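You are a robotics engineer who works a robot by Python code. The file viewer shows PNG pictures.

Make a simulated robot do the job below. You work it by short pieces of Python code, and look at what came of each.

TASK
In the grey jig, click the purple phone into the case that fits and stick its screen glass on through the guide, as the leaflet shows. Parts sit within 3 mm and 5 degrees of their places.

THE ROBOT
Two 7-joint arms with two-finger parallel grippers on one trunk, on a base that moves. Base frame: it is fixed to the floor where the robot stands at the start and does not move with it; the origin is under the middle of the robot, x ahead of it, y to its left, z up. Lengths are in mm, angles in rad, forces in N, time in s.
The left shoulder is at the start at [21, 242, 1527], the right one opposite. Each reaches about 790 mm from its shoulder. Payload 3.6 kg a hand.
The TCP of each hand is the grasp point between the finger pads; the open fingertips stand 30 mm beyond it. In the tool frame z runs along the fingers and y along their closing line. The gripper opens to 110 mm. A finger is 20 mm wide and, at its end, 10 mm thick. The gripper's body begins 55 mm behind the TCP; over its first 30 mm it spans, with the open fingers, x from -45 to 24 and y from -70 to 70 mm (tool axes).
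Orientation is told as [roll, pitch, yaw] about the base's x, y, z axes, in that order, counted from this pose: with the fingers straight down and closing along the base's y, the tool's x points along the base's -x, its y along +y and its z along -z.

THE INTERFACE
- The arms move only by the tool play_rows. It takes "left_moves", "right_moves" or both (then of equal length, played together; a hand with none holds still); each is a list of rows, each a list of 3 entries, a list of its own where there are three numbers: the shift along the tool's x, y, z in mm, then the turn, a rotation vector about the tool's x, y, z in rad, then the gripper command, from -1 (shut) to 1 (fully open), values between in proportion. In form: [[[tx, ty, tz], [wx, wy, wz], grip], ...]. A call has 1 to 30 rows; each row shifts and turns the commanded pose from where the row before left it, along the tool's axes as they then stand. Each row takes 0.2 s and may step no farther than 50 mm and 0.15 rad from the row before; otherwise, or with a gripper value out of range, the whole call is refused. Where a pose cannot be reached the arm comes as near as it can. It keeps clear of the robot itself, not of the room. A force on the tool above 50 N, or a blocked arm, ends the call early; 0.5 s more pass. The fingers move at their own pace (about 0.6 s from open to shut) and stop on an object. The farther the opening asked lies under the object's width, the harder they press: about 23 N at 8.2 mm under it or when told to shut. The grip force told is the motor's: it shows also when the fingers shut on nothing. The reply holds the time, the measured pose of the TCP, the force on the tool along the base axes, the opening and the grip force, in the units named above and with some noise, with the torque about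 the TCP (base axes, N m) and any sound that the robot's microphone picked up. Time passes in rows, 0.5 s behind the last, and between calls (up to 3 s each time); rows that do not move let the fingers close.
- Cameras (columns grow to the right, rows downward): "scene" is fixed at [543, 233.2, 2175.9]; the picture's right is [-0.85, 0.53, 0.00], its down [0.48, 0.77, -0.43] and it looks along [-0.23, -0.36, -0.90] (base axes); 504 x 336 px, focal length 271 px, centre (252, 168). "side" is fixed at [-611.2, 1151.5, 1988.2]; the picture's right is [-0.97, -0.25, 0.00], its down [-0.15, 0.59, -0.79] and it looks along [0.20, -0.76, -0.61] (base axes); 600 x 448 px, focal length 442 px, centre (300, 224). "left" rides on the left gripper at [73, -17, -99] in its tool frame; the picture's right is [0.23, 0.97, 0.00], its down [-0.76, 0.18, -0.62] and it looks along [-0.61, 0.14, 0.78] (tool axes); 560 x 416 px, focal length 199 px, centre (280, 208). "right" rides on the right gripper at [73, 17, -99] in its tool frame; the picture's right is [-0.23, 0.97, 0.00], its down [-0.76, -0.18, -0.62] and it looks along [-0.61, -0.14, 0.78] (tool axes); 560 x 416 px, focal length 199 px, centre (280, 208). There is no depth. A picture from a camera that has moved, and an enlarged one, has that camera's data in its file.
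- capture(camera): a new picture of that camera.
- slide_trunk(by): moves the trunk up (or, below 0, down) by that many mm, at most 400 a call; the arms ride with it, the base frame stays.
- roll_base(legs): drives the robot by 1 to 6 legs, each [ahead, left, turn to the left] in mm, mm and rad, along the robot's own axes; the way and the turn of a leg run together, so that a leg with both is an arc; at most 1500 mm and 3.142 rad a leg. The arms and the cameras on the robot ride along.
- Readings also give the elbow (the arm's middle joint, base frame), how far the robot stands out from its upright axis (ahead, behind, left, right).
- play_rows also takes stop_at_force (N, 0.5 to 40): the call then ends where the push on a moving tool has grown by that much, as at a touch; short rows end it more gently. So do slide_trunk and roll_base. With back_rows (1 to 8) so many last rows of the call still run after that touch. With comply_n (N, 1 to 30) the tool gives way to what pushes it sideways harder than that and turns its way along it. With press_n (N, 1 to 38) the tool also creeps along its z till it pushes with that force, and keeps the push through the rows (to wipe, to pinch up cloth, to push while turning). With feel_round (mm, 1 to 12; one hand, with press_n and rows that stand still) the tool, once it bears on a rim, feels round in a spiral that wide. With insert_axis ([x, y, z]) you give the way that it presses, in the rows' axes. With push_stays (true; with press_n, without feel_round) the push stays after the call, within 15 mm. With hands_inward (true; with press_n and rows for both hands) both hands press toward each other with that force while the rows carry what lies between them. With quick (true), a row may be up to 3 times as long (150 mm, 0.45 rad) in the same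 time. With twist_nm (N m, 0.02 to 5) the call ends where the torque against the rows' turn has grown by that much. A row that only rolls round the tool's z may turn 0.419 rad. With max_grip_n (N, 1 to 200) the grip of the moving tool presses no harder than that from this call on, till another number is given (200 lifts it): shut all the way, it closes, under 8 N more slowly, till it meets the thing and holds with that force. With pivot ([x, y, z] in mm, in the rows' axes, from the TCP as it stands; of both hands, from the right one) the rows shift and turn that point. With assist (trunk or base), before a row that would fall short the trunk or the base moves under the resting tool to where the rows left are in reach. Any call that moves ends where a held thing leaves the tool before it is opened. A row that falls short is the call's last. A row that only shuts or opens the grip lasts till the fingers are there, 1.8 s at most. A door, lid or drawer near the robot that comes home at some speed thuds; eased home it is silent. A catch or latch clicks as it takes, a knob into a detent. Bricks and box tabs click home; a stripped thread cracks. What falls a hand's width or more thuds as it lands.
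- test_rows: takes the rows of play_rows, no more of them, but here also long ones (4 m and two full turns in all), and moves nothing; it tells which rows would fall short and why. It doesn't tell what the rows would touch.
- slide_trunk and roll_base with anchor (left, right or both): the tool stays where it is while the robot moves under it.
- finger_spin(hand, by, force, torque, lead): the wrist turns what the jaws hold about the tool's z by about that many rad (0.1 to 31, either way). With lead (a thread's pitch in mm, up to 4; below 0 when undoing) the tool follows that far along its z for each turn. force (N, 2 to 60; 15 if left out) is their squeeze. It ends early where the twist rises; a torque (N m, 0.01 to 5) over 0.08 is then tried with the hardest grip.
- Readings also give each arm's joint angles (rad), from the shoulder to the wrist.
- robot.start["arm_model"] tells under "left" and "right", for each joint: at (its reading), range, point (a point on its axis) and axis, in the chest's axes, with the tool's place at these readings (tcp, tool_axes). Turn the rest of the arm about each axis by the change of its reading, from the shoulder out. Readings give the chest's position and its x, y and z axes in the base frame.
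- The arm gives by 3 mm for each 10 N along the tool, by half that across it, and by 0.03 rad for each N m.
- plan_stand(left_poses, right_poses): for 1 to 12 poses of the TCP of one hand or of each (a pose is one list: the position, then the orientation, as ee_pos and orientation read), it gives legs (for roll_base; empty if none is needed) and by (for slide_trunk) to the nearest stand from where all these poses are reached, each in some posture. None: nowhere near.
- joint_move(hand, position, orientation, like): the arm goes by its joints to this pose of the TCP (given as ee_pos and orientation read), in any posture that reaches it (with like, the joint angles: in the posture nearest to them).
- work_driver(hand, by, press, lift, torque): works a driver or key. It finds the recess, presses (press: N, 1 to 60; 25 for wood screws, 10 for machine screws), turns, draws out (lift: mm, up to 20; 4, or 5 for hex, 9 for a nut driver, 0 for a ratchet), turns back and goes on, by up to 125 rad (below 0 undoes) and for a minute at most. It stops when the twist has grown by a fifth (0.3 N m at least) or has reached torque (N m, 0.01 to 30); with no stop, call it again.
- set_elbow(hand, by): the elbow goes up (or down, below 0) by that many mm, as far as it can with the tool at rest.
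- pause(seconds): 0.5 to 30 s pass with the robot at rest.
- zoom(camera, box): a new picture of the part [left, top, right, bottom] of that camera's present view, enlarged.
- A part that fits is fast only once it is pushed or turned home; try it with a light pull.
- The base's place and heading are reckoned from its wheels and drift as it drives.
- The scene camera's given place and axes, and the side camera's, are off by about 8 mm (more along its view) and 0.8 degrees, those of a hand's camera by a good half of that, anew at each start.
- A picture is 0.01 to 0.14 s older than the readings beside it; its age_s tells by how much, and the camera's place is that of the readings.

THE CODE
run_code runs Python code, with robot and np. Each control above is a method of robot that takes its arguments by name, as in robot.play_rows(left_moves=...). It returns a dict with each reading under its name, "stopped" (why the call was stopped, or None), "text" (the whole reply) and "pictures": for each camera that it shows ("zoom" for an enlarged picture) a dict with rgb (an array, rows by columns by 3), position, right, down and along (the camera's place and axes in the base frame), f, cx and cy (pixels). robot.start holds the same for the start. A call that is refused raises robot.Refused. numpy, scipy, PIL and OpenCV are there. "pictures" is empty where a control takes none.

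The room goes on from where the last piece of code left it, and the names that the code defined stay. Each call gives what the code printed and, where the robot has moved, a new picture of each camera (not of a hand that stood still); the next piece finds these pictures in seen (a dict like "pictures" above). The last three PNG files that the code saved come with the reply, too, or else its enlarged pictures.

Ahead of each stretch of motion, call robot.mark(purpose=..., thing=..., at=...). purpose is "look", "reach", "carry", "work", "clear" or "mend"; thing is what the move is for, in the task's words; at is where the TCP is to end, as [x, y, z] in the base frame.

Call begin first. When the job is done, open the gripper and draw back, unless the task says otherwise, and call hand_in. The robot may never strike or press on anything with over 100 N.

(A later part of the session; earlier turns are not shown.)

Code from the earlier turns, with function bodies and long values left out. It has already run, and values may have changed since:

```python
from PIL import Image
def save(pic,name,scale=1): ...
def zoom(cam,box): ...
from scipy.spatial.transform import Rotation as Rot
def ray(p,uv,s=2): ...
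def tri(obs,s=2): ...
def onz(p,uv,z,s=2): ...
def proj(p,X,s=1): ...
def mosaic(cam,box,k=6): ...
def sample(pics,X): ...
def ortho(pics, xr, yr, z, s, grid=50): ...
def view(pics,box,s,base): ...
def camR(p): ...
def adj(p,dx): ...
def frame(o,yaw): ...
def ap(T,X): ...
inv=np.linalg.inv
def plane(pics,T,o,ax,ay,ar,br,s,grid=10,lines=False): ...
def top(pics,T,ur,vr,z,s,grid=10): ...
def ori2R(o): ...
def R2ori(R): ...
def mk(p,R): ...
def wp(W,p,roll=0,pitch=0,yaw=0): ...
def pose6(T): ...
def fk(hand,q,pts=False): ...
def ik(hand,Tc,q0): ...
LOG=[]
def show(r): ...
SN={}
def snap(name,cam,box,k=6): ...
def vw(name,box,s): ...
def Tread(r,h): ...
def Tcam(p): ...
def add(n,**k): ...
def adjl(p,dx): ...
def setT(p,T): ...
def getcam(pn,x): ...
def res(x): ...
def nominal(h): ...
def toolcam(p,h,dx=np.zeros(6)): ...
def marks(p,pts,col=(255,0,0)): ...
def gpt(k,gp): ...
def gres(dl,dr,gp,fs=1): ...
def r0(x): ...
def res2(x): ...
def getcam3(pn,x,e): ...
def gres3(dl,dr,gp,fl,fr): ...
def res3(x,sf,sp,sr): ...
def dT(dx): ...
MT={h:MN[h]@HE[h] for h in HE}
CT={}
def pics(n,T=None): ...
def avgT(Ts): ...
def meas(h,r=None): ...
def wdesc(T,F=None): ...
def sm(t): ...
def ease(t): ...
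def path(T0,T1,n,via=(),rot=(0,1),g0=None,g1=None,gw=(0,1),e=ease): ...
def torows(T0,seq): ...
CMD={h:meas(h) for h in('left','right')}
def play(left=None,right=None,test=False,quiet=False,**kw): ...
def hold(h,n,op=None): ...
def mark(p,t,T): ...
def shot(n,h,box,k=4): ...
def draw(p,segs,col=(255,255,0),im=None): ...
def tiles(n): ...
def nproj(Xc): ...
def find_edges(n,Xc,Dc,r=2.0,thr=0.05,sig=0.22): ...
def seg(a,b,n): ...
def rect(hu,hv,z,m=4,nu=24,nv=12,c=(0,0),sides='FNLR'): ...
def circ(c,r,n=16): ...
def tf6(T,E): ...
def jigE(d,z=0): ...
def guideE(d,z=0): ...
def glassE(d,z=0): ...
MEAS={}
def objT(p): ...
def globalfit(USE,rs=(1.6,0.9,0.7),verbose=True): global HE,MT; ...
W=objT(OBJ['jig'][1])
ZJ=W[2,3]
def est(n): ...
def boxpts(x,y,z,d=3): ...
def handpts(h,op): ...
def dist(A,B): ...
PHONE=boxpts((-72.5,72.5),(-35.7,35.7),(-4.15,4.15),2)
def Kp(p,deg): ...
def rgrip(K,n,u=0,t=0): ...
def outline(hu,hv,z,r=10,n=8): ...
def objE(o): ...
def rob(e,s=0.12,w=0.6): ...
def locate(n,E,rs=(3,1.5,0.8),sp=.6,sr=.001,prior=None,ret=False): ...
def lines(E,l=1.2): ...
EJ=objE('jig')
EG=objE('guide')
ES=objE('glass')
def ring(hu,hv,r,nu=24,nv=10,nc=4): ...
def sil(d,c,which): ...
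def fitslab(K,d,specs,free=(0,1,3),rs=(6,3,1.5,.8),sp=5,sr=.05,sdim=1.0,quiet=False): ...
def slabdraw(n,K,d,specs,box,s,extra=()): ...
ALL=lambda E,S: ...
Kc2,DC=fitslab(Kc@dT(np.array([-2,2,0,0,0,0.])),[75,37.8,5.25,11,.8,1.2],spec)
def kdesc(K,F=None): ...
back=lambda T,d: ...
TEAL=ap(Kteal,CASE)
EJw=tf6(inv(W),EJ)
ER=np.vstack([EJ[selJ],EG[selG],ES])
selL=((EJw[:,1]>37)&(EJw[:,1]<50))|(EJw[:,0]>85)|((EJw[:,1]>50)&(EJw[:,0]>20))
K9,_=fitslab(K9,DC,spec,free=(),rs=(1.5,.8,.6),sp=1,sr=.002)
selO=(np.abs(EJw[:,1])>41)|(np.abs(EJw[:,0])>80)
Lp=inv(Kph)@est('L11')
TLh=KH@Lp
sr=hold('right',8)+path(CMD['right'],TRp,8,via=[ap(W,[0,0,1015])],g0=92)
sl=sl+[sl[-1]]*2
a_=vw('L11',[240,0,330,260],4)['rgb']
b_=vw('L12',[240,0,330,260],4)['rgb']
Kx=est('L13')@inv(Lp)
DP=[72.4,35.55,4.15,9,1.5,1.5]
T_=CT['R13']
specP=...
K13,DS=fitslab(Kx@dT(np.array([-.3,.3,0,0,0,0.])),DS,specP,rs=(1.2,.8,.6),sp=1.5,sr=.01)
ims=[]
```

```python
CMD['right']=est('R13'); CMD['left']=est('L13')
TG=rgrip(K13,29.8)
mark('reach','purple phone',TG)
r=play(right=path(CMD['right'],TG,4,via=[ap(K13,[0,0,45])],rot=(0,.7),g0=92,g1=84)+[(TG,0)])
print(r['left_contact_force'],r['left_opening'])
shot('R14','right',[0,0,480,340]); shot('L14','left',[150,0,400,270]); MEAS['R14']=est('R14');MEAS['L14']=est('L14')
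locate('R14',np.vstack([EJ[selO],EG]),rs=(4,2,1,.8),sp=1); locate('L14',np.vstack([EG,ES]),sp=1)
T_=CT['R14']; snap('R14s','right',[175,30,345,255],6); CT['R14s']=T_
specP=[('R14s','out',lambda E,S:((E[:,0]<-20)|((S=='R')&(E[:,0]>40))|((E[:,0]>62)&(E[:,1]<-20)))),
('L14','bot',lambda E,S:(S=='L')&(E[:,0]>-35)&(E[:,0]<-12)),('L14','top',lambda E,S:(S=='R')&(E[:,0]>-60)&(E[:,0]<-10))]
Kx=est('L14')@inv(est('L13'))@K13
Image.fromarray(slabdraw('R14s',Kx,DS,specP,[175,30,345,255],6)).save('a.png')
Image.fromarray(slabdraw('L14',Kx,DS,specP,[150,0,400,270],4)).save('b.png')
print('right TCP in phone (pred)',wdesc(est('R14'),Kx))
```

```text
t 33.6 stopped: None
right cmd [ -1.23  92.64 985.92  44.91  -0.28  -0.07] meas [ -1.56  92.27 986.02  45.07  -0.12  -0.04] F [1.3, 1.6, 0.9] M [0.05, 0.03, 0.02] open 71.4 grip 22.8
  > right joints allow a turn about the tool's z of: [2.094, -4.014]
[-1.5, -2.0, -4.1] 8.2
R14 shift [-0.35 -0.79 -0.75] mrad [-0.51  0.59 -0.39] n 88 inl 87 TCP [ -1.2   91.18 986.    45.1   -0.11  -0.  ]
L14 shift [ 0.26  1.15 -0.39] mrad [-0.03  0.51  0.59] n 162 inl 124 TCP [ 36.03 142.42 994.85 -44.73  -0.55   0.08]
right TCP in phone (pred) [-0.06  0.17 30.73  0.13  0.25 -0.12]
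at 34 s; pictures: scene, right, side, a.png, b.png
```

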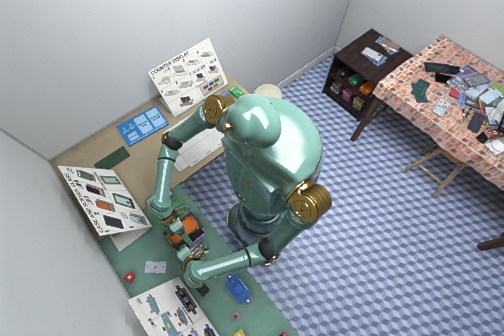

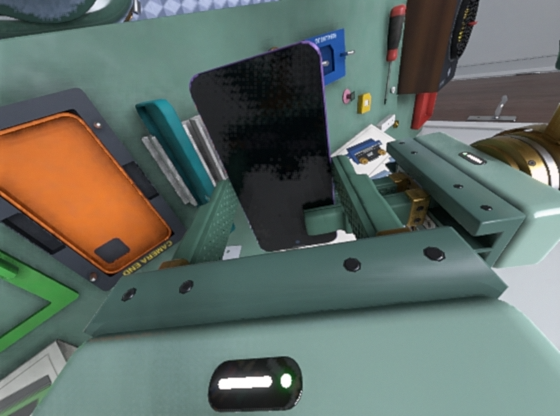

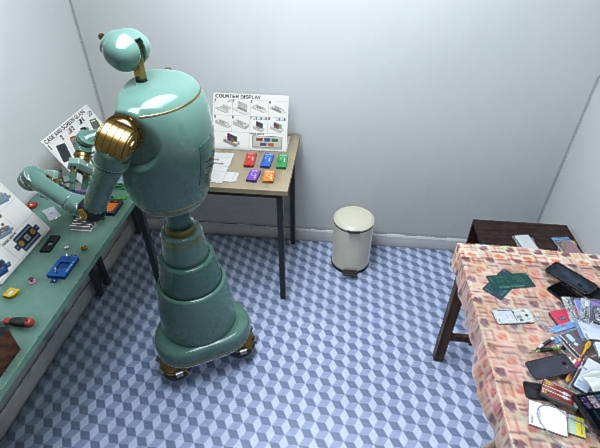

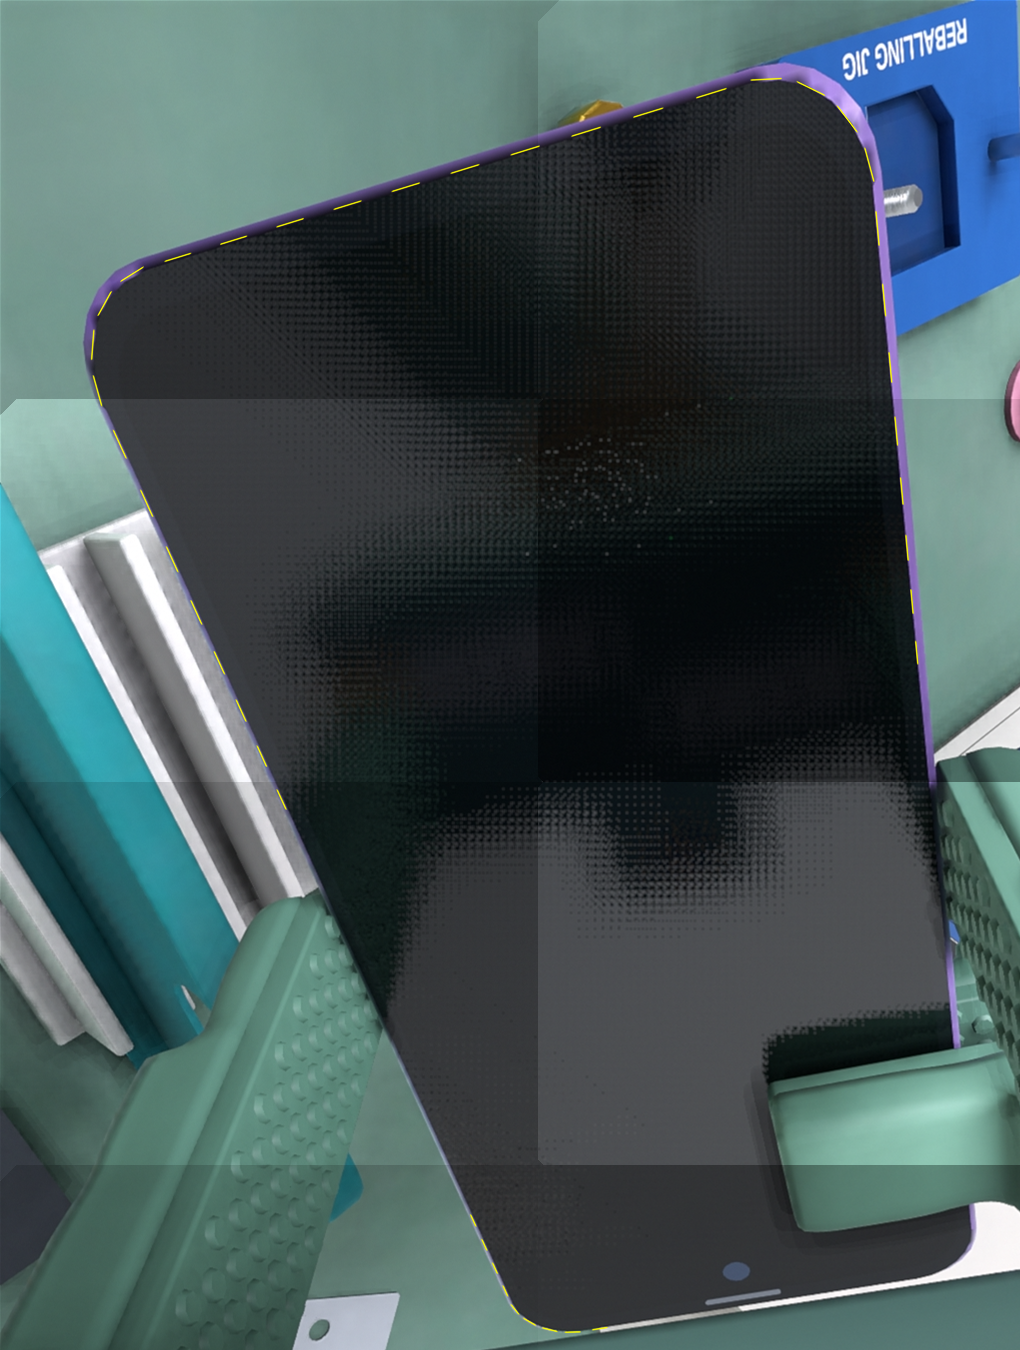

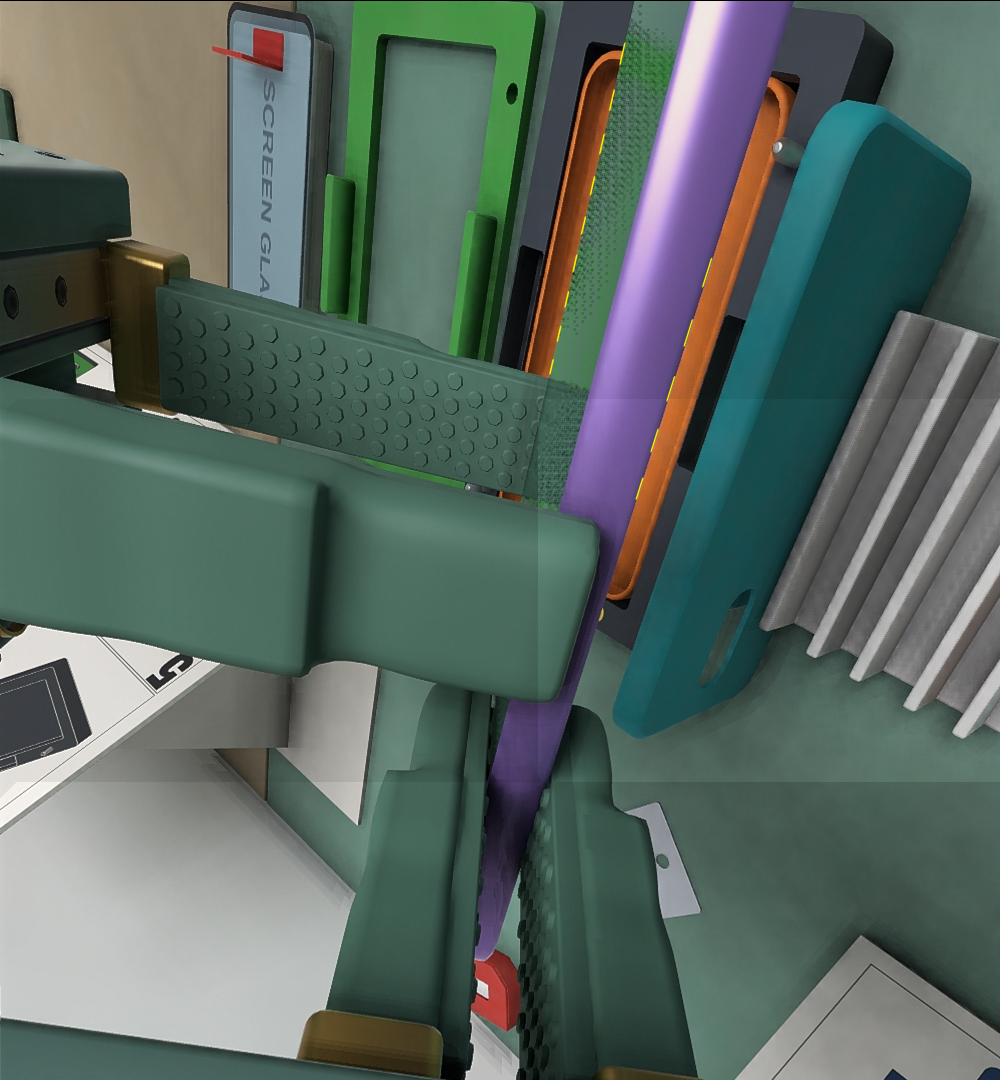

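```python
K14,_=fitslab(Kx,DS,specP,free=(),rs=(.8,.6),sp=.5,sr=.005); print('TCP in phone',wdesc(est('R14'),K14))
Rp=inv(K14)@est('R14')
mark('clear','purple phone',CMD['left'])
r=play(left=hold('left',1,17))
print(r['right_contact_force'],r['right_opening'],r['right_wrist_torque'])
shot('R15','right',[0,0,480,340]); MEAS['R15']=est('R15')
locate('R15',np.vstack([EJ[selO],EG]),rs=(4,2,1,.8),sp=1)
T_=CT['R15']; snap('R15s','right',[175,30,345,255],6); CT['R15s']=T_
selP=lambda E,S:((E[:,0]<-20)|((S=='R')&(E[:,0]>40))|((E[:,0]>62)&(E[:,1]<-20)))
K15,_=fitslab(est('R15')@inv(Rp),DS,[('R15s','out',selP)],free=(),rs=(1,.6),sp=.5,sr=.005); print('TCP in phone',wdesc(est('R15'),K15))
Image.fromarray(slabdraw('R15s',K15,DS,[('R15s','out',selP)],[175,30,345,255],4)).save('a.png')
```

```text
shift [-0.01  0.05 -0.09] [-0.01  0.01  0.09] dims [72.01 34.97  4.15  9.29  0.    1.  ] sd [0.03 0.05 0.05] [0.05 0.07 0.05] [] [(43, 39), (5, 5), (9, 9)]
TCP in phone [-0.05  0.11 30.82  0.14  0.24 -0.21]
t 34.6 stopped: None
left cmd [ 35.93 143.37 995.45 -44.79  -0.46   0.1 ] meas [ 36.2  142.17 995.17 -45.06  -0.16   0.09] F [0.2, -0.5, 0.3] M [-0.02, -0.02, 0.0] open 16.6 grip 0.1
  > left joints allow a turn about the tool's z of: [4.014, -1.92]
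[0.4, 0.2, 0.5] 71.4 [-0.01, -0.01, 0.03]
R15 shift [-0.38 -0.79 -1.26] mrad [-0.14  0.69 -0.66] n 89 inl 88 TCP [ -1.59  90.51 985.19  44.98  -0.1    0.02]
shift [-0.   -0.02 -0.19] [-0.   -0.12 -0.03] dims [72.01 34.97  4.15  9.29  0.    1.  ] sd [0.03 0.04 0.12] [0.28 0.08 0.05] [] [(43, 40)]
TCP in phone [ 0.01  0.13 31.01  0.14  0.36 -0.19]
at 35 s; pictures: scene, left, side, a.png
```

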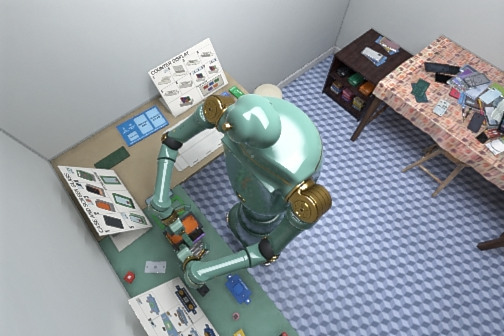

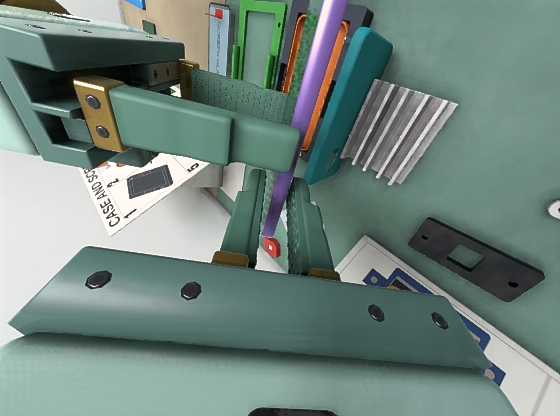

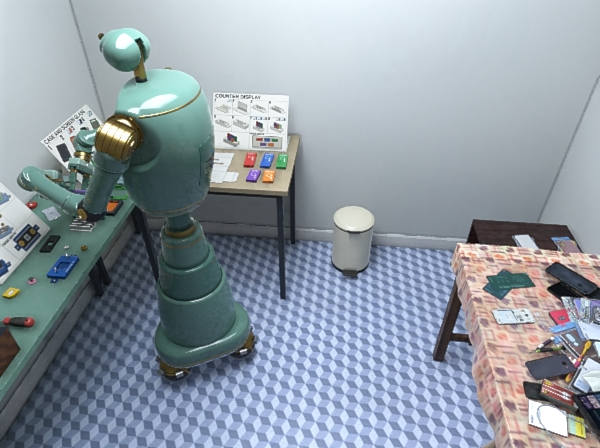

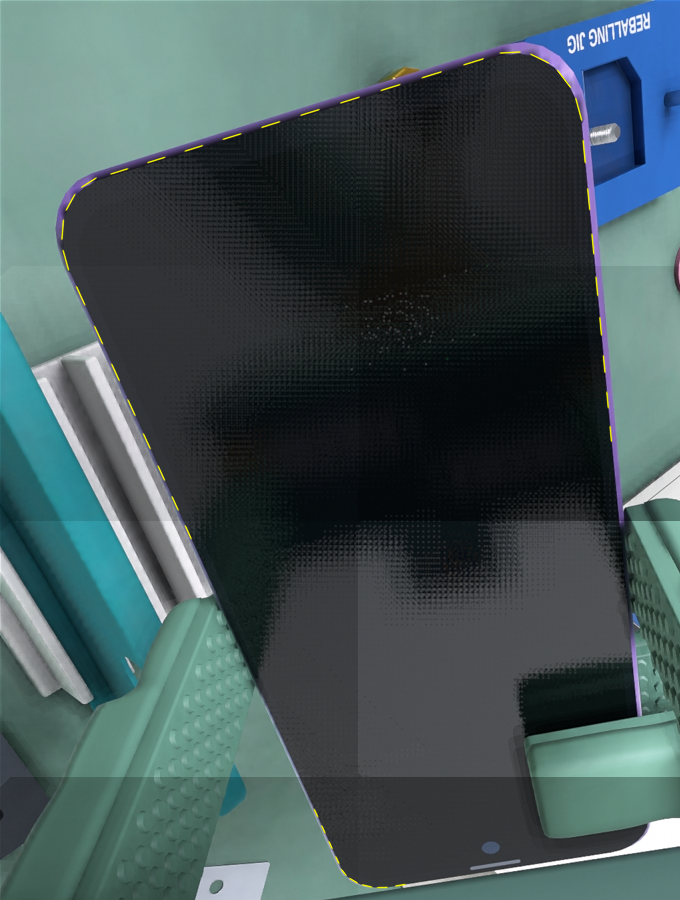

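```python
for n,m in(('R14s','R14'),('R15s','R15')):
    K_,_=fitslab(est(m)@inv(Rp),DS,[(n,'out',selP)],free=(),rs=(1,.6),sp=.5,sr=.005,quiet=True); print(n,wdesc(est(m),K_))
E,S=sil(DS,ap(inv(K15),CT['R15'][:3,3]),'out'); E=E[selP(E,S)]; Ec=tf6(inv(CT['R15'])@K15,E)
o=[find_edges(n,Ec[:,:3],Ec[:,3:],.6,thr=.12) for n in('R14s','R15s')]
d_={k:(m,nn) for k,m,nn in zip(*o[0])}
print(np.array([((m-d_[k][0])@nn)*199.2 for k,m,nn in zip(*o[1]) if k in d_]))
Image.fromarray(np.hstack([vw(n,[215,170,250,220],12)['rgb'] for n in('R14s','R15s')])).save('a.png')
```

```text
R14s [ 0.01  0.11 31.01  0.14  0.36 -0.19]
R15s [ 0.01  0.13 31.01  0.14  0.36 -0.19]
[ 0.    0.   -0.05 -0.05 -0.05  0.    0.    0.    0.    0.    0.    0.    0.    0.    0.    0.05  0.    0.    0.05  0.05  0.05  0.05  0.    0.05  0.    0.
  0.05  0.05  0.05  0.05  0.05  0.   -0.05  0.    0.    0.    0.05  0.    0.05  0.    0.05  0.    0.  ]
at 35 s; pictures: a.png
```

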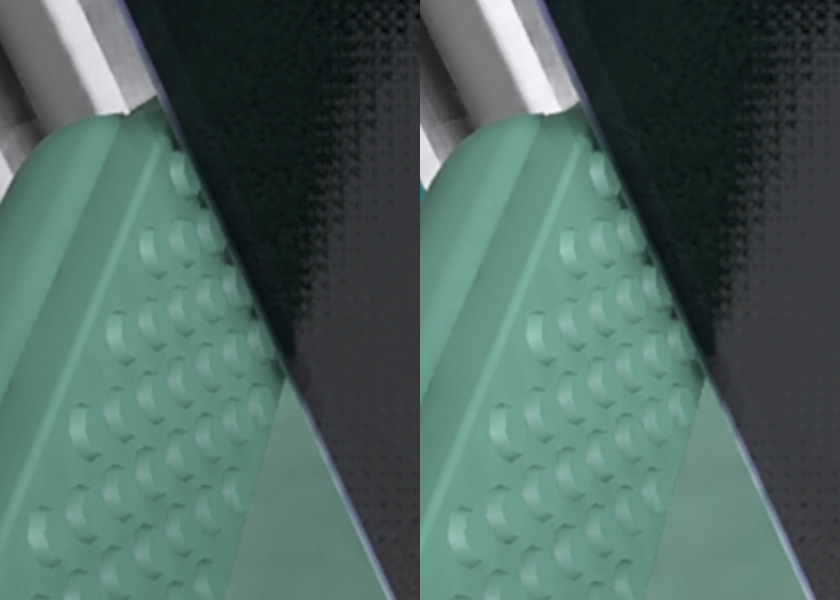

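```python
CMD['right']=avgT([est('R15'),MEAS['R15']]); CMD['left']=est('L14')
Rp=inv(K15)@est('R15')
ZC=K9[2,3]+5.25
def Kseat(z): return K9@mk([0,0,z-K9[2,3]],np.eye(3))
TRh=Kseat(ZC+4.15+4.5)@Rp; print(ZC,wdesc(TRh))
TLw=wp(W,[40,178,955])
A0=CMD['left']
sl=path(A0,TLw,14,via=[back(A0,60),back(A0,70)],rot=(.42,1),g0=17,g1=30,gw=(0,.3))
B0=CMD['right']
sr=hold('right',3,0)+path(B0,TRh,16,via=[ap(W,[0,30,965]),ap(W,[0,0,930]),ap(W,[0,0,890]),TRh[:3,3]+[0,0,15]],rot=(0,.7),g0=0,e=lambda t:.15*t+.85*sm(t))
sl+= [sl[-1]]*(len(sr)-len(sl))
for (A,oa),(B,_) in zip(sl,sr):
    c_=ap(B@inv(Rp),PHONE); HL=ap(A,handpts('left',oa)); HR=ap(B,handpts('right',71.5))
    print(wdesc(A)[:4],wdesc(B)[:4],'ph-teal',dist(c_,TEAL).round(),'R-teal',dist(HR,TEAL).round(),'L-R',dist(HL,HR).round(),'ph-L',dist(c_,HL).round())
mark('carry','purple phone',TRh)
r=play(sl,sr)
def rshot(n,box=(150,0,380,270),E=None):
    shot(n,'right',[0,0,480,280]); MEAS[n]=est(n); locate(n,ER if E is None else E,rs=(4,2,1,.7),sp=1.5,sr=.002)
    snap(n+'s','right',list(box),6); CT[n+'s']=CT[n]
rshot('R16',(165,15,350,255)); shot('L16','left',[0,0,200,200],6); MEAS['L16']=est('L16'); locate('L16',EJ[selL&selO],rs=(2.5,1.5,.8),sp=1,sr=.001)
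K16,_=fitslab(est('R16')@inv(Rp),DS,[('R16s','out',selP)],free=(),rs=(.8,.6),sp=.5,sr=.005); print('TCP in phone',wdesc(est('R16'),K16),'phone in case',kdesc(K16,K9))
Image.fromarray(slabdraw('R16s',K16,DS,[('R16s','out',selP)],[165,15,350,255],6)).save('a.png')
Image.fromarray(slabdraw('L16',K16,DS,[],[40,0,190,170],7,lines(EJ[selL&selO])+[ap(K16,outline(DS[0],DS[1],4.15,DS[3]))])).save('b.png')
```

```text
817.5453502138058 [ -0.31   0.41 857.21   0.12   0.33  -0.29]
[ 35.99 146.67 999.13 -44.73] [ -1.78  91.23 985.02  44.98] ph-teal 56.0 R-teal 53.0 L-R 14.0 ph-L 4.0
[  35.92  152.55 1005.02  -44.73] [ -1.78  91.23 985.02  44.98] ph-teal 56.0 R-teal 53.0 L-R 15.0 ph-L 6.0
[  35.86  159.27 1011.59  -44.73] [ -1.78  91.23 985.02  44.98] ph-teal 56.0 R-teal 53.0 L-R 17.0 ph-L 8.0
[  35.82  166.06 1017.8   -44.73] [ -1.62  85.55 983.07  43.77] ph-teal 54.0 R-teal 52.0 L-R 17.0 ph-L 19.0
[  35.84  172.27 1022.63  -44.73] [ -1.34  75.26 979.05  41.44] ph-teal 51.0 R-teal 53.0 L-R 25.0 ph-L 36.0
[  35.94  177.41 1025.11  -44.73] [ -1.01  62.12 972.78  38.15] ph-teal 52.0 R-teal 57.0 L-R 42.0 ph-L 56.0
[  36.15  181.18 1024.5   -38.56] [ -0.7   47.98 964.18  34.07] ph-teal 55.0 R-teal 63.0 L-R 59.0 ph-L 74.0
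[  36.49  183.46 1020.38  -31.3 ] [ -0.44  34.49 953.37  29.34] ph-teal 54.0 R-teal 66.0 L-R 74.0 ph-L 91.0
[  36.97  184.31 1012.73  -24.25] [ -0.26  22.9  940.79  24.14] ph-teal 46.0 R-teal 52.0 L-R 87.0 ph-L 105.0
[  37.57  183.97 1002.05  -17.65] [ -0.16  13.9  927.16  18.62] ph-teal 36.0 R-teal 38.0 L-R 90.0 ph-L 117.0
[ 38.25 182.75 989.32 -11.7 ] [ -0.11   7.62 913.38  12.94] ph-teal 34.0 R-teal 29.0 L-R 82.0 ph-L 125.0
[ 38.93 181.06 976.01  -6.63] [ -0.12   3.73 900.38   7.26] ph-teal 40.0 R-teal 30.0 L-R 66.0 ph-L 131.0
[ 39.55 179.34 963.92  -2.66] [ -0.16   1.66 888.85   1.73] ph-teal 45.0 R-teal 32.0 L-R 49.0 ph-L 136.0
[ 40. 178. 955.  -0.] [ -0.2    0.75 879.22   0.12] ph-teal 47.0 R-teal 31.0 L-R 43.0 ph-L 137.0
[ 40. 178. 955.  -0.] [ -0.25   0.44 871.56   0.12] ph-teal 47.0 R-teal 31.0 L-R 45.0 ph-L 142.0
[ 40. 178. 955.  -0.] [ -0.28   0.39 865.72   0.12] ph-teal 47.0 R-teal 31.0 L-R 47.0 ph-L 145.0
[ 40. 178. 955.  -0.] [ -0.3    0.4  861.47   0.12] ph-teal 47.0 R-teal 31.0 L-R 48.0 ph-L 148.0
[ 40. 178. 955.  -0.] [ -0.31   0.41 858.64   0.12] ph-teal 47.0 R-teal 31.0 L-R 50.0 ph-L 150.0
[ 40. 178. 955.  -0.] [ -0.31   0.41 857.21   0.12] ph-teal 47.0 R-teal 31.0 L-R 51.0 ph-L 151.0
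t 39.5 stopped: None
left cmd [ 40. 178. 955.  -0.   0.   0.] meas [ 39.94 177.26 953.61  -0.4    0.38   0.03] F [0.6, 0.0, 0.4] M [0.01, -0.02, -0.01] open 29.9 grip 0.1
right cmd [ -0.31   0.41 857.21   0.12   0.33  -0.29] meas [  0.41   1.22 858.93   0.14   0.14  -0.37] F [0.6, -0.1, -0.2] M [-0.01, 0.01, 0.0] open 71.4 grip 23.4
  > left joints allow a turn about the tool's z of: [4.538, -1.745]
  > right joints allow a turn about the tool's z of: [1.571, -4.363]
R16 shift [ 0.18  0.48 -0.06] mrad [-0.63  0.31  0.2 ] n 182 inl 182 TCP [  0.24   1.7  858.99   0.17   0.15  -0.38]
L16 shift [ 0.27 -1.16 -0.42] mrad [ 0.23 -0.04  0.05] n 28 inl 28 TCP [ 39.67 176.1  954.04  -0.41   0.38   0.03]
shift [-0.04  0.03 -0.06] [-0.   -0.06  0.02] dims [72.01 34.97  4.15  9.29  0.    1.  ] sd [0.03 0.05 0.12] [0.28 0.08 0.05] [] [(43, 40)]
TCP in phone [ 0.09  0.1  31.07  0.14  0.42 -0.21] phone in case [ 0.6   1.35 15.62  0.05 -0.23 -0.07]
at 39 s; pictures: scene, right, left, side, a.png, b.png
```

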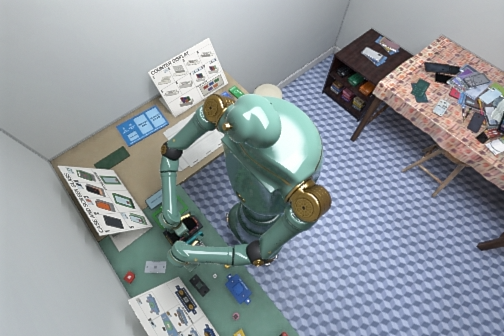

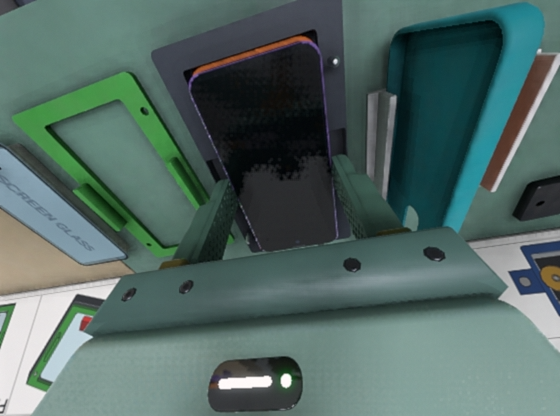

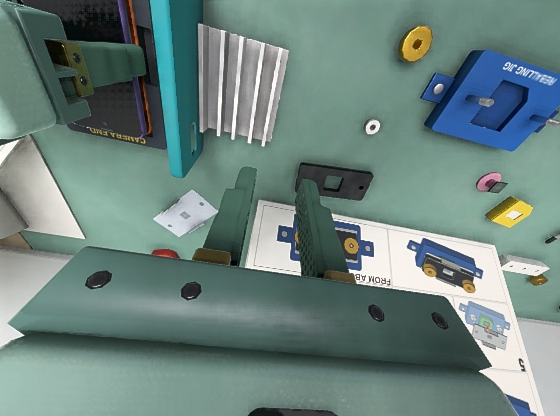

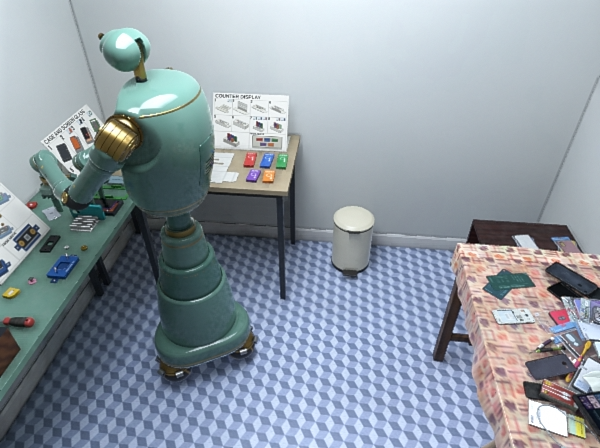

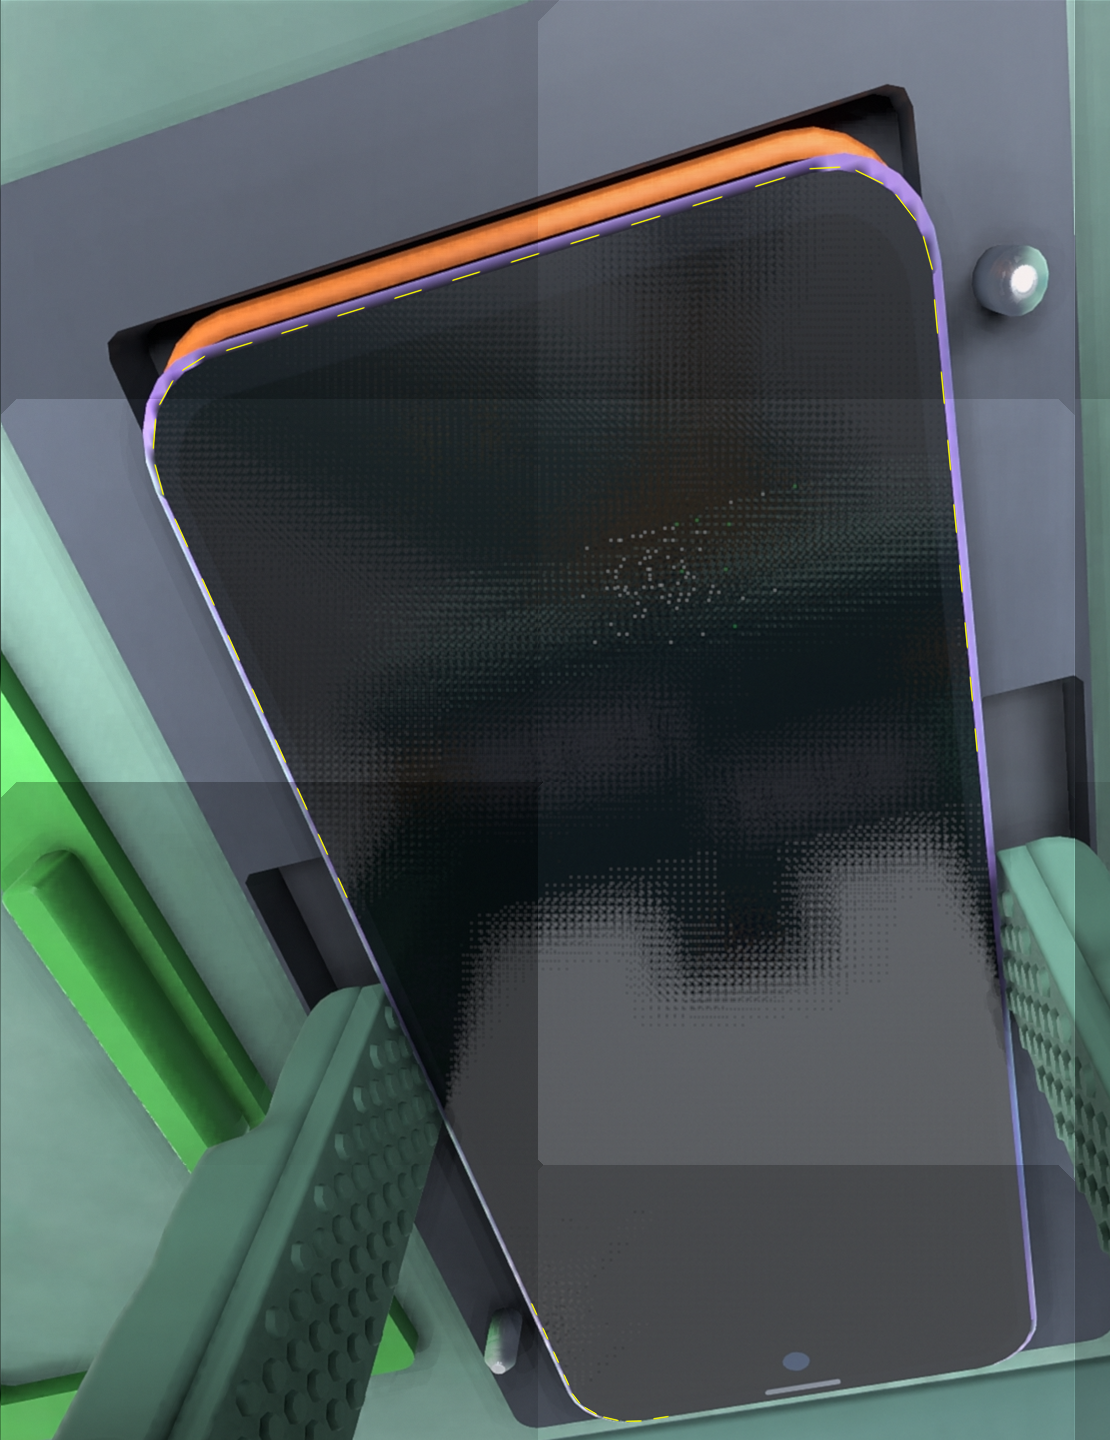

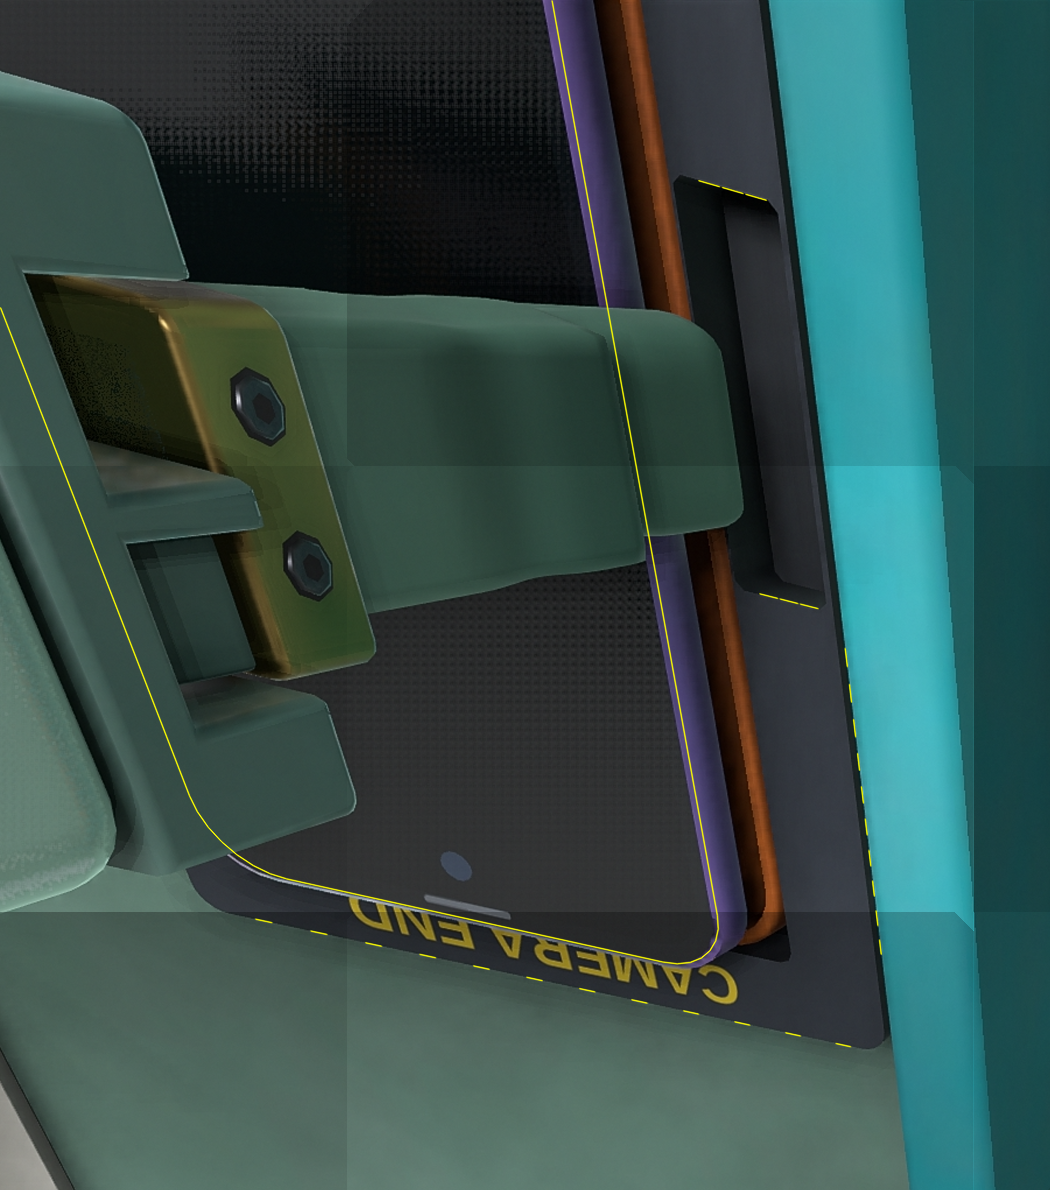

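```python
ELs=np.vstack([EJ[selL&~((np.abs(EJw[:,1])<40)&(np.abs(EJw[:,0]-75.6)<1))],tf6(W,np.vstack([seg([-18,51,ZJ],[18,51,ZJ],6)[:0]]).reshape(-1,6))])
CT['L16']=MEAS['L16']@MT['left']
locate('L16',ELs,rs=(.8,.6),sp=1,sr=.001,prior=MEAS['L16']@dT(np.array([.27,0.1,-.2,0,0,0])))
selLP=lambda E,S:((S=='L')&((E[:,0]>25)|((E[:,0]<-15)&(E[:,0]>-40))))|((E[:,0]>64)&(E[:,1]>-25))
K16b,_=fitslab(K16,DS,[('R16s','out',selP),('L16','top',lambda E,S:((S=='L')&((E[:,0]>25)|((E[:,0]<-15)&(E[:,0]>-40)))))],free=(),rs=(.8,.6),sp=.5,sr=.005); print('phone in case',kdesc(K16b,K9))
Image.fromarray(slabdraw('L16',K16,DS,[],[100,0,180,160],9,lines(ELs)+[ap(K16,outline(DS[0],DS[1],4.15,DS[3])),ap(K9,outline(DC[0]-2,DC[1]-2,5.25,DC[3]-2))])).save('b.png')
```

```text
L16 shift [ 0.02 -0.21 -0.28] mrad [ 0.09 -0.14  0.08] n 40 inl 40 TCP [ 39.65 177.15 954.1   -0.4    0.38   0.03]
shift [-0.    0.01 -0.05] [-0.11  0.02  0.01] dims [72.01 34.97  4.15  9.29  0.    1.  ] sd [0.03 0.04 0.08] [0.11 0.07 0.05] [] [(43, 41), (10, 10)]
phone in case [ 0.6   1.37 15.58 -0.06 -0.21 -0.07]
at 39 s; pictures: b.png
```

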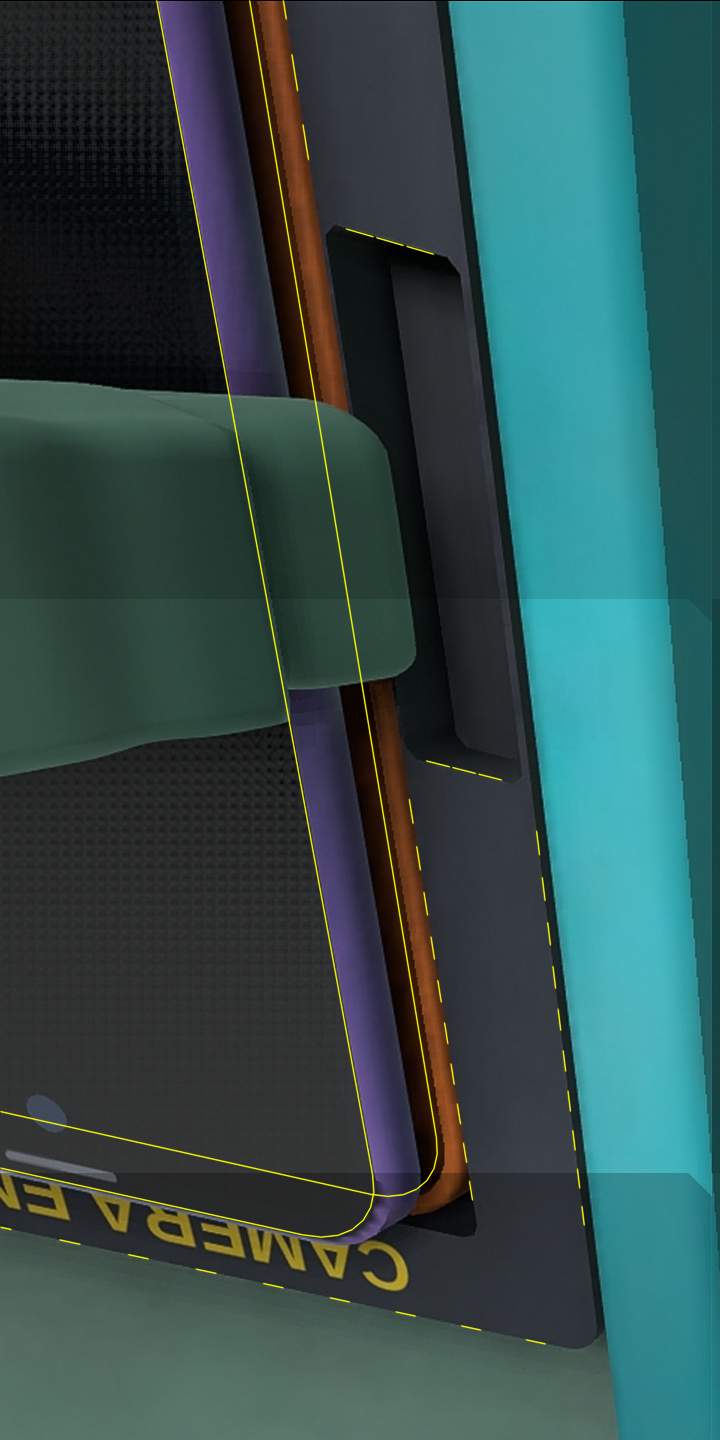

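```python
CMD['right']=est('R16'); Rp=inv(K16b)@est('R16')
T1=Kseat(ZC+4.15+1.5)@Rp; T1=mk(T1[:3,3],avgT([T1,CMD['right']])[:3,:3]); print(wdesc(T1))
mark('carry','purple phone',T1)
r=play(right=path(CMD['right'],T1,4,via=[T1[:3,3]+[0,0,3.5],T1[:3,3]+[0,0,2]],rot=(0,.5),g0=0),stop_at_force=4)
def phonefit(n,K0):
    rshot(n,(165,15,350,255))
    K,_=fitslab(est(n)@inv(Rp),DS,[(n+'s','out',selP)],free=(),rs=(.8,.6),sp=.3,sr=.003,quiet=True); print('TCP in phone',wdesc(est(n),K),'phone in case',kdesc(K,K9),'gap',kdesc(K,K9)[2]-9.4)
    return K
K17=phonefit('R17',None)
Image.fromarray(vw('R17s',[170,20,345,110],7)['rgb']).save('a.png')
```

```text
[ -0.25   0.31 854.32   0.2    0.26  -0.35]
t 40.7 stopped: None
right cmd [ -0.25   0.31 854.32   0.2    0.26  -0.35] meas [  0.55  -0.95 853.54   0.08   0.14  -0.35] F [-0.1, 0.1, 0.4] M [0.0, 0.01, -0.02] open 71.4 grip 23.4
  > right joints allow a turn about the tool's z of: [1.745, -4.363]
R17 shift [ 0.07  0.21 -0.22] mrad [-1.47  0.62  0.46] n 182 inl 181 TCP [  0.48  -0.74 853.75   0.17   0.18  -0.38]
TCP in phone [ 0.08  0.04 31.13  0.25  0.4  -0.2 ] phone in case [ 0.83 -1.09 10.33 -0.06 -0.19 -0.07] gap 0.9323975053059481
at 41 s; pictures: scene, right, side, a.png
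```

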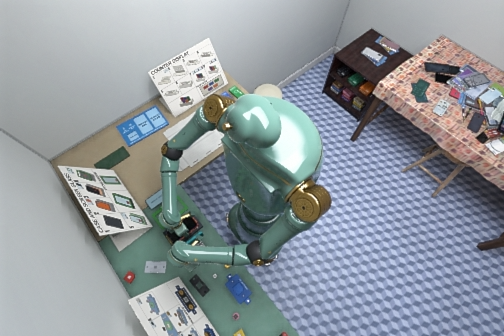

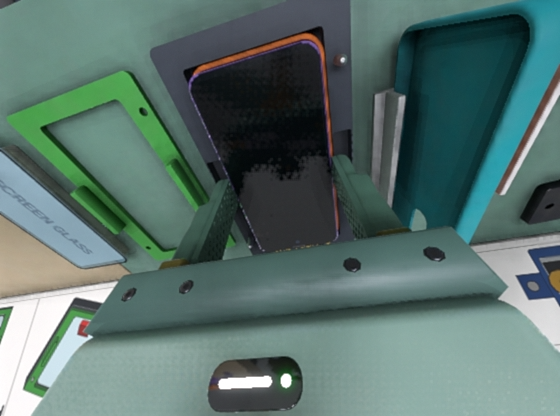

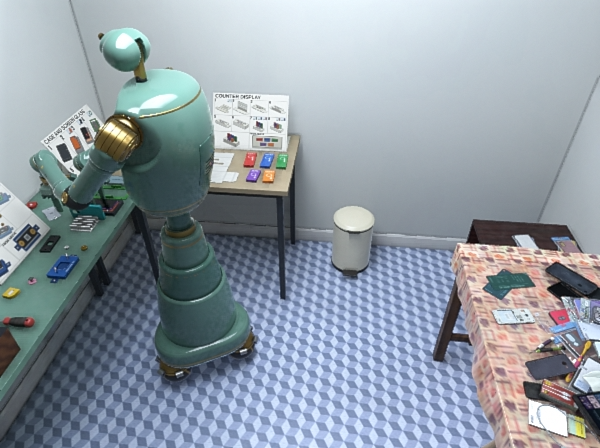

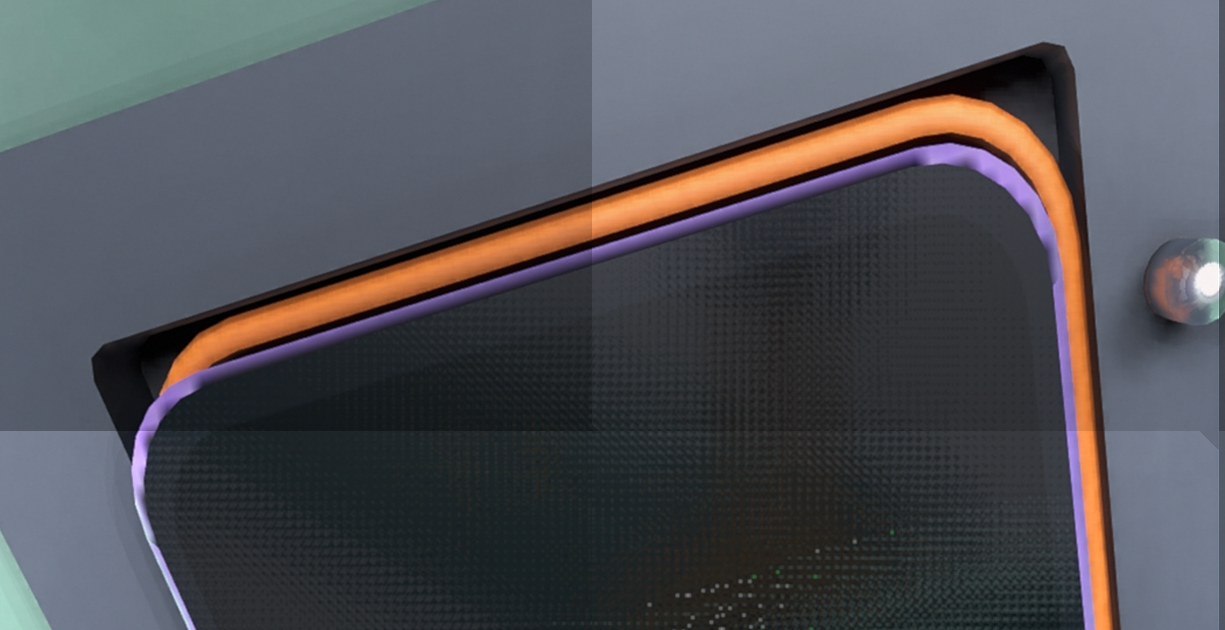

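```python
def nudge(d,n=2,op=0,h='right',yaw=0,**kw):
    T0=CMD[h]; T1=mk(T0[:3,3]+W[:3,:3]@np.array(d,float),Rot.from_euler('z',yaw,degrees=True).as_matrix()@T0[:3,:3])
    return play(**{h:path(T0,T1,n,g0=op,e=lambda t:t)},**kw)
mark('carry','purple phone',Kseat(ZC+4.15+.7)@Rp)
r=nudge([-.7,.65,-.2],2)
K18=phonefit('R18',None)
for r_ in LOG[-3:]: print(r_['right_joint angles'],r_['right_elbow'])
Image.fromarray(vw('R18s',[170,20,345,110],7)['rgb']).save('a.png')
```

```text
t 41.3 stopped: None
right cmd [ -0.95   0.96 854.12   0.2    0.26  -0.35] meas [ -0.62   0.94 852.58   0.24   0.12  -0.34] F [-0.5, 0.9, 0.4] M [-0.04, 0.03, 0.02] open 71.4 grip 22.7
  > right joints allow a turn about the tool's z of: [1.745, -4.363]
R18 shift [ 0.2  -0.06 -1.29] mrad [0.69 0.32 0.41] n 183 inl 183 TCP [ -0.82   0.88 853.88   0.2    0.14  -0.36]
TCP in phone [ 0.09  0.03 31.1   0.25  0.42 -0.22] phone in case [-0.45  0.55 10.49 -0.03 -0.25 -0.04] gap 1.0856438162261153
[0.84, 0.408, -1.393, 1.318, 1.354, -1.503, 1.386] [530.4, -436.4, 1152.7]
[0.833, 0.405, -1.391, 1.3, 1.346, -1.487, 1.368] [533.2, -435.5, 1150.8]
[0.831, 0.405, -1.393, 1.306, 1.344, -1.489, 1.374] [530.9, -437.1, 1149.3]
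at 41 s; pictures: scene, side, a.png
```

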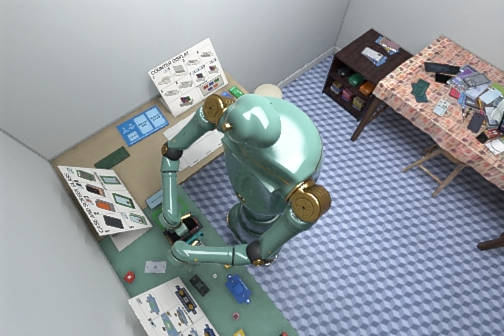

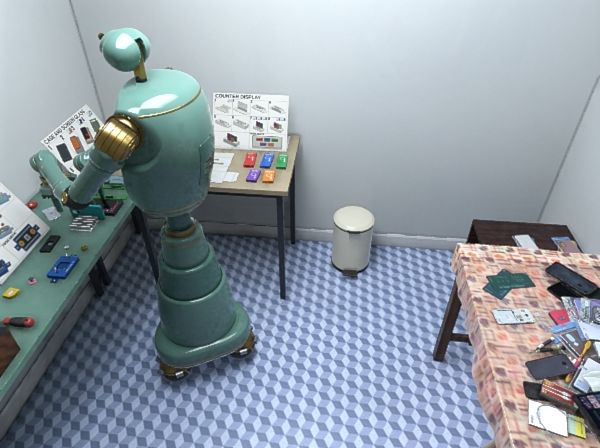

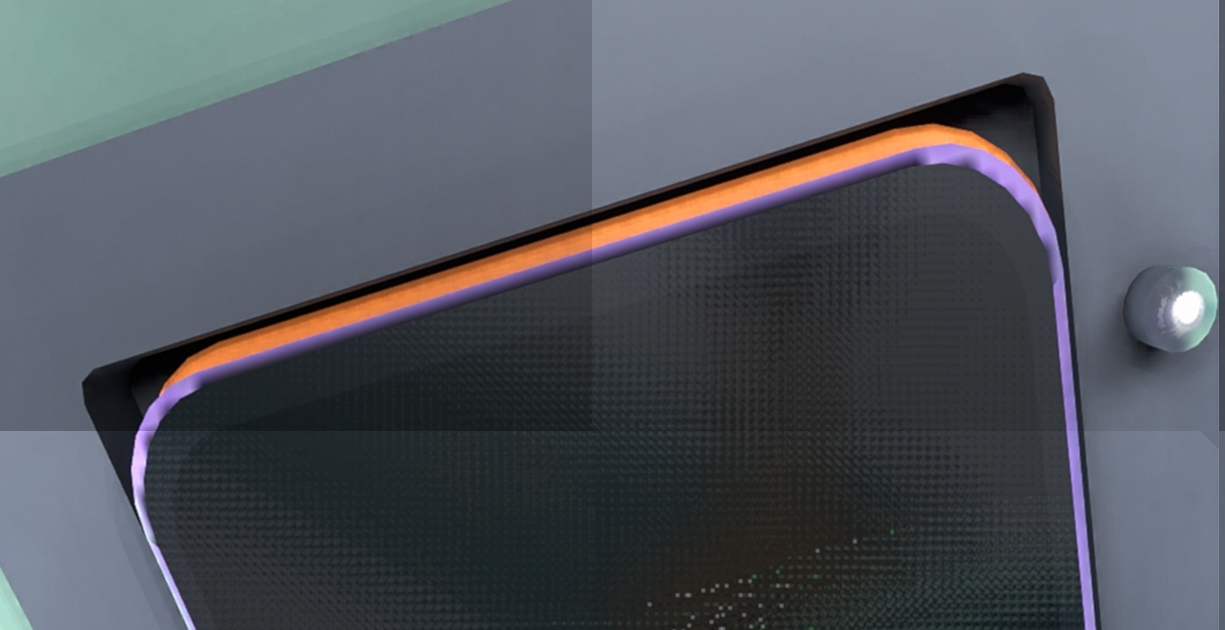

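```python
mark('carry','purple phone',Kseat(ZC+4.15-4.2)@Rp)
r=nudge([0.1,-.1,-5.2],5,stop_at_force=6)
K19=phonefit('R19',None)
Image.fromarray(vw('R19s',[170,20,345,110],7)['rgb']).save('a.png')
snap('L19','left',[100,0,180,160],6); CT['L19']=CT['L16']
Image.fromarray(vw('L19',[100,0,180,160],8)['rgb']).save('b.png')
```

```text
t 42.6 stopped: None
right cmd [ -0.85   0.86 848.92   0.2    0.26  -0.35] meas [ -0.77  -0.05 848.32   0.16   0.1   -0.35] F [0.6, -0.2, -0.7] M [-0.02, 0.0, 0.06] open 71.4 grip 22.9
  > right joints allow a turn about the tool's z of: [1.745, -4.363]
R19 shift [-0.52  0.9  -1.06] mrad [-0.84  2.03 -0.25] n 181 inl 180 TCP [ -0.25   0.85 849.38   0.2    0.22  -0.33]
TCP in phone [ 0.09  0.03 31.11  0.25  0.42 -0.22] phone in case [ 0.08  0.52  5.98 -0.03 -0.17 -0.01] gap -3.4187605422447636
at 43 s; pictures: scene, right, side, a.png, b.png
```

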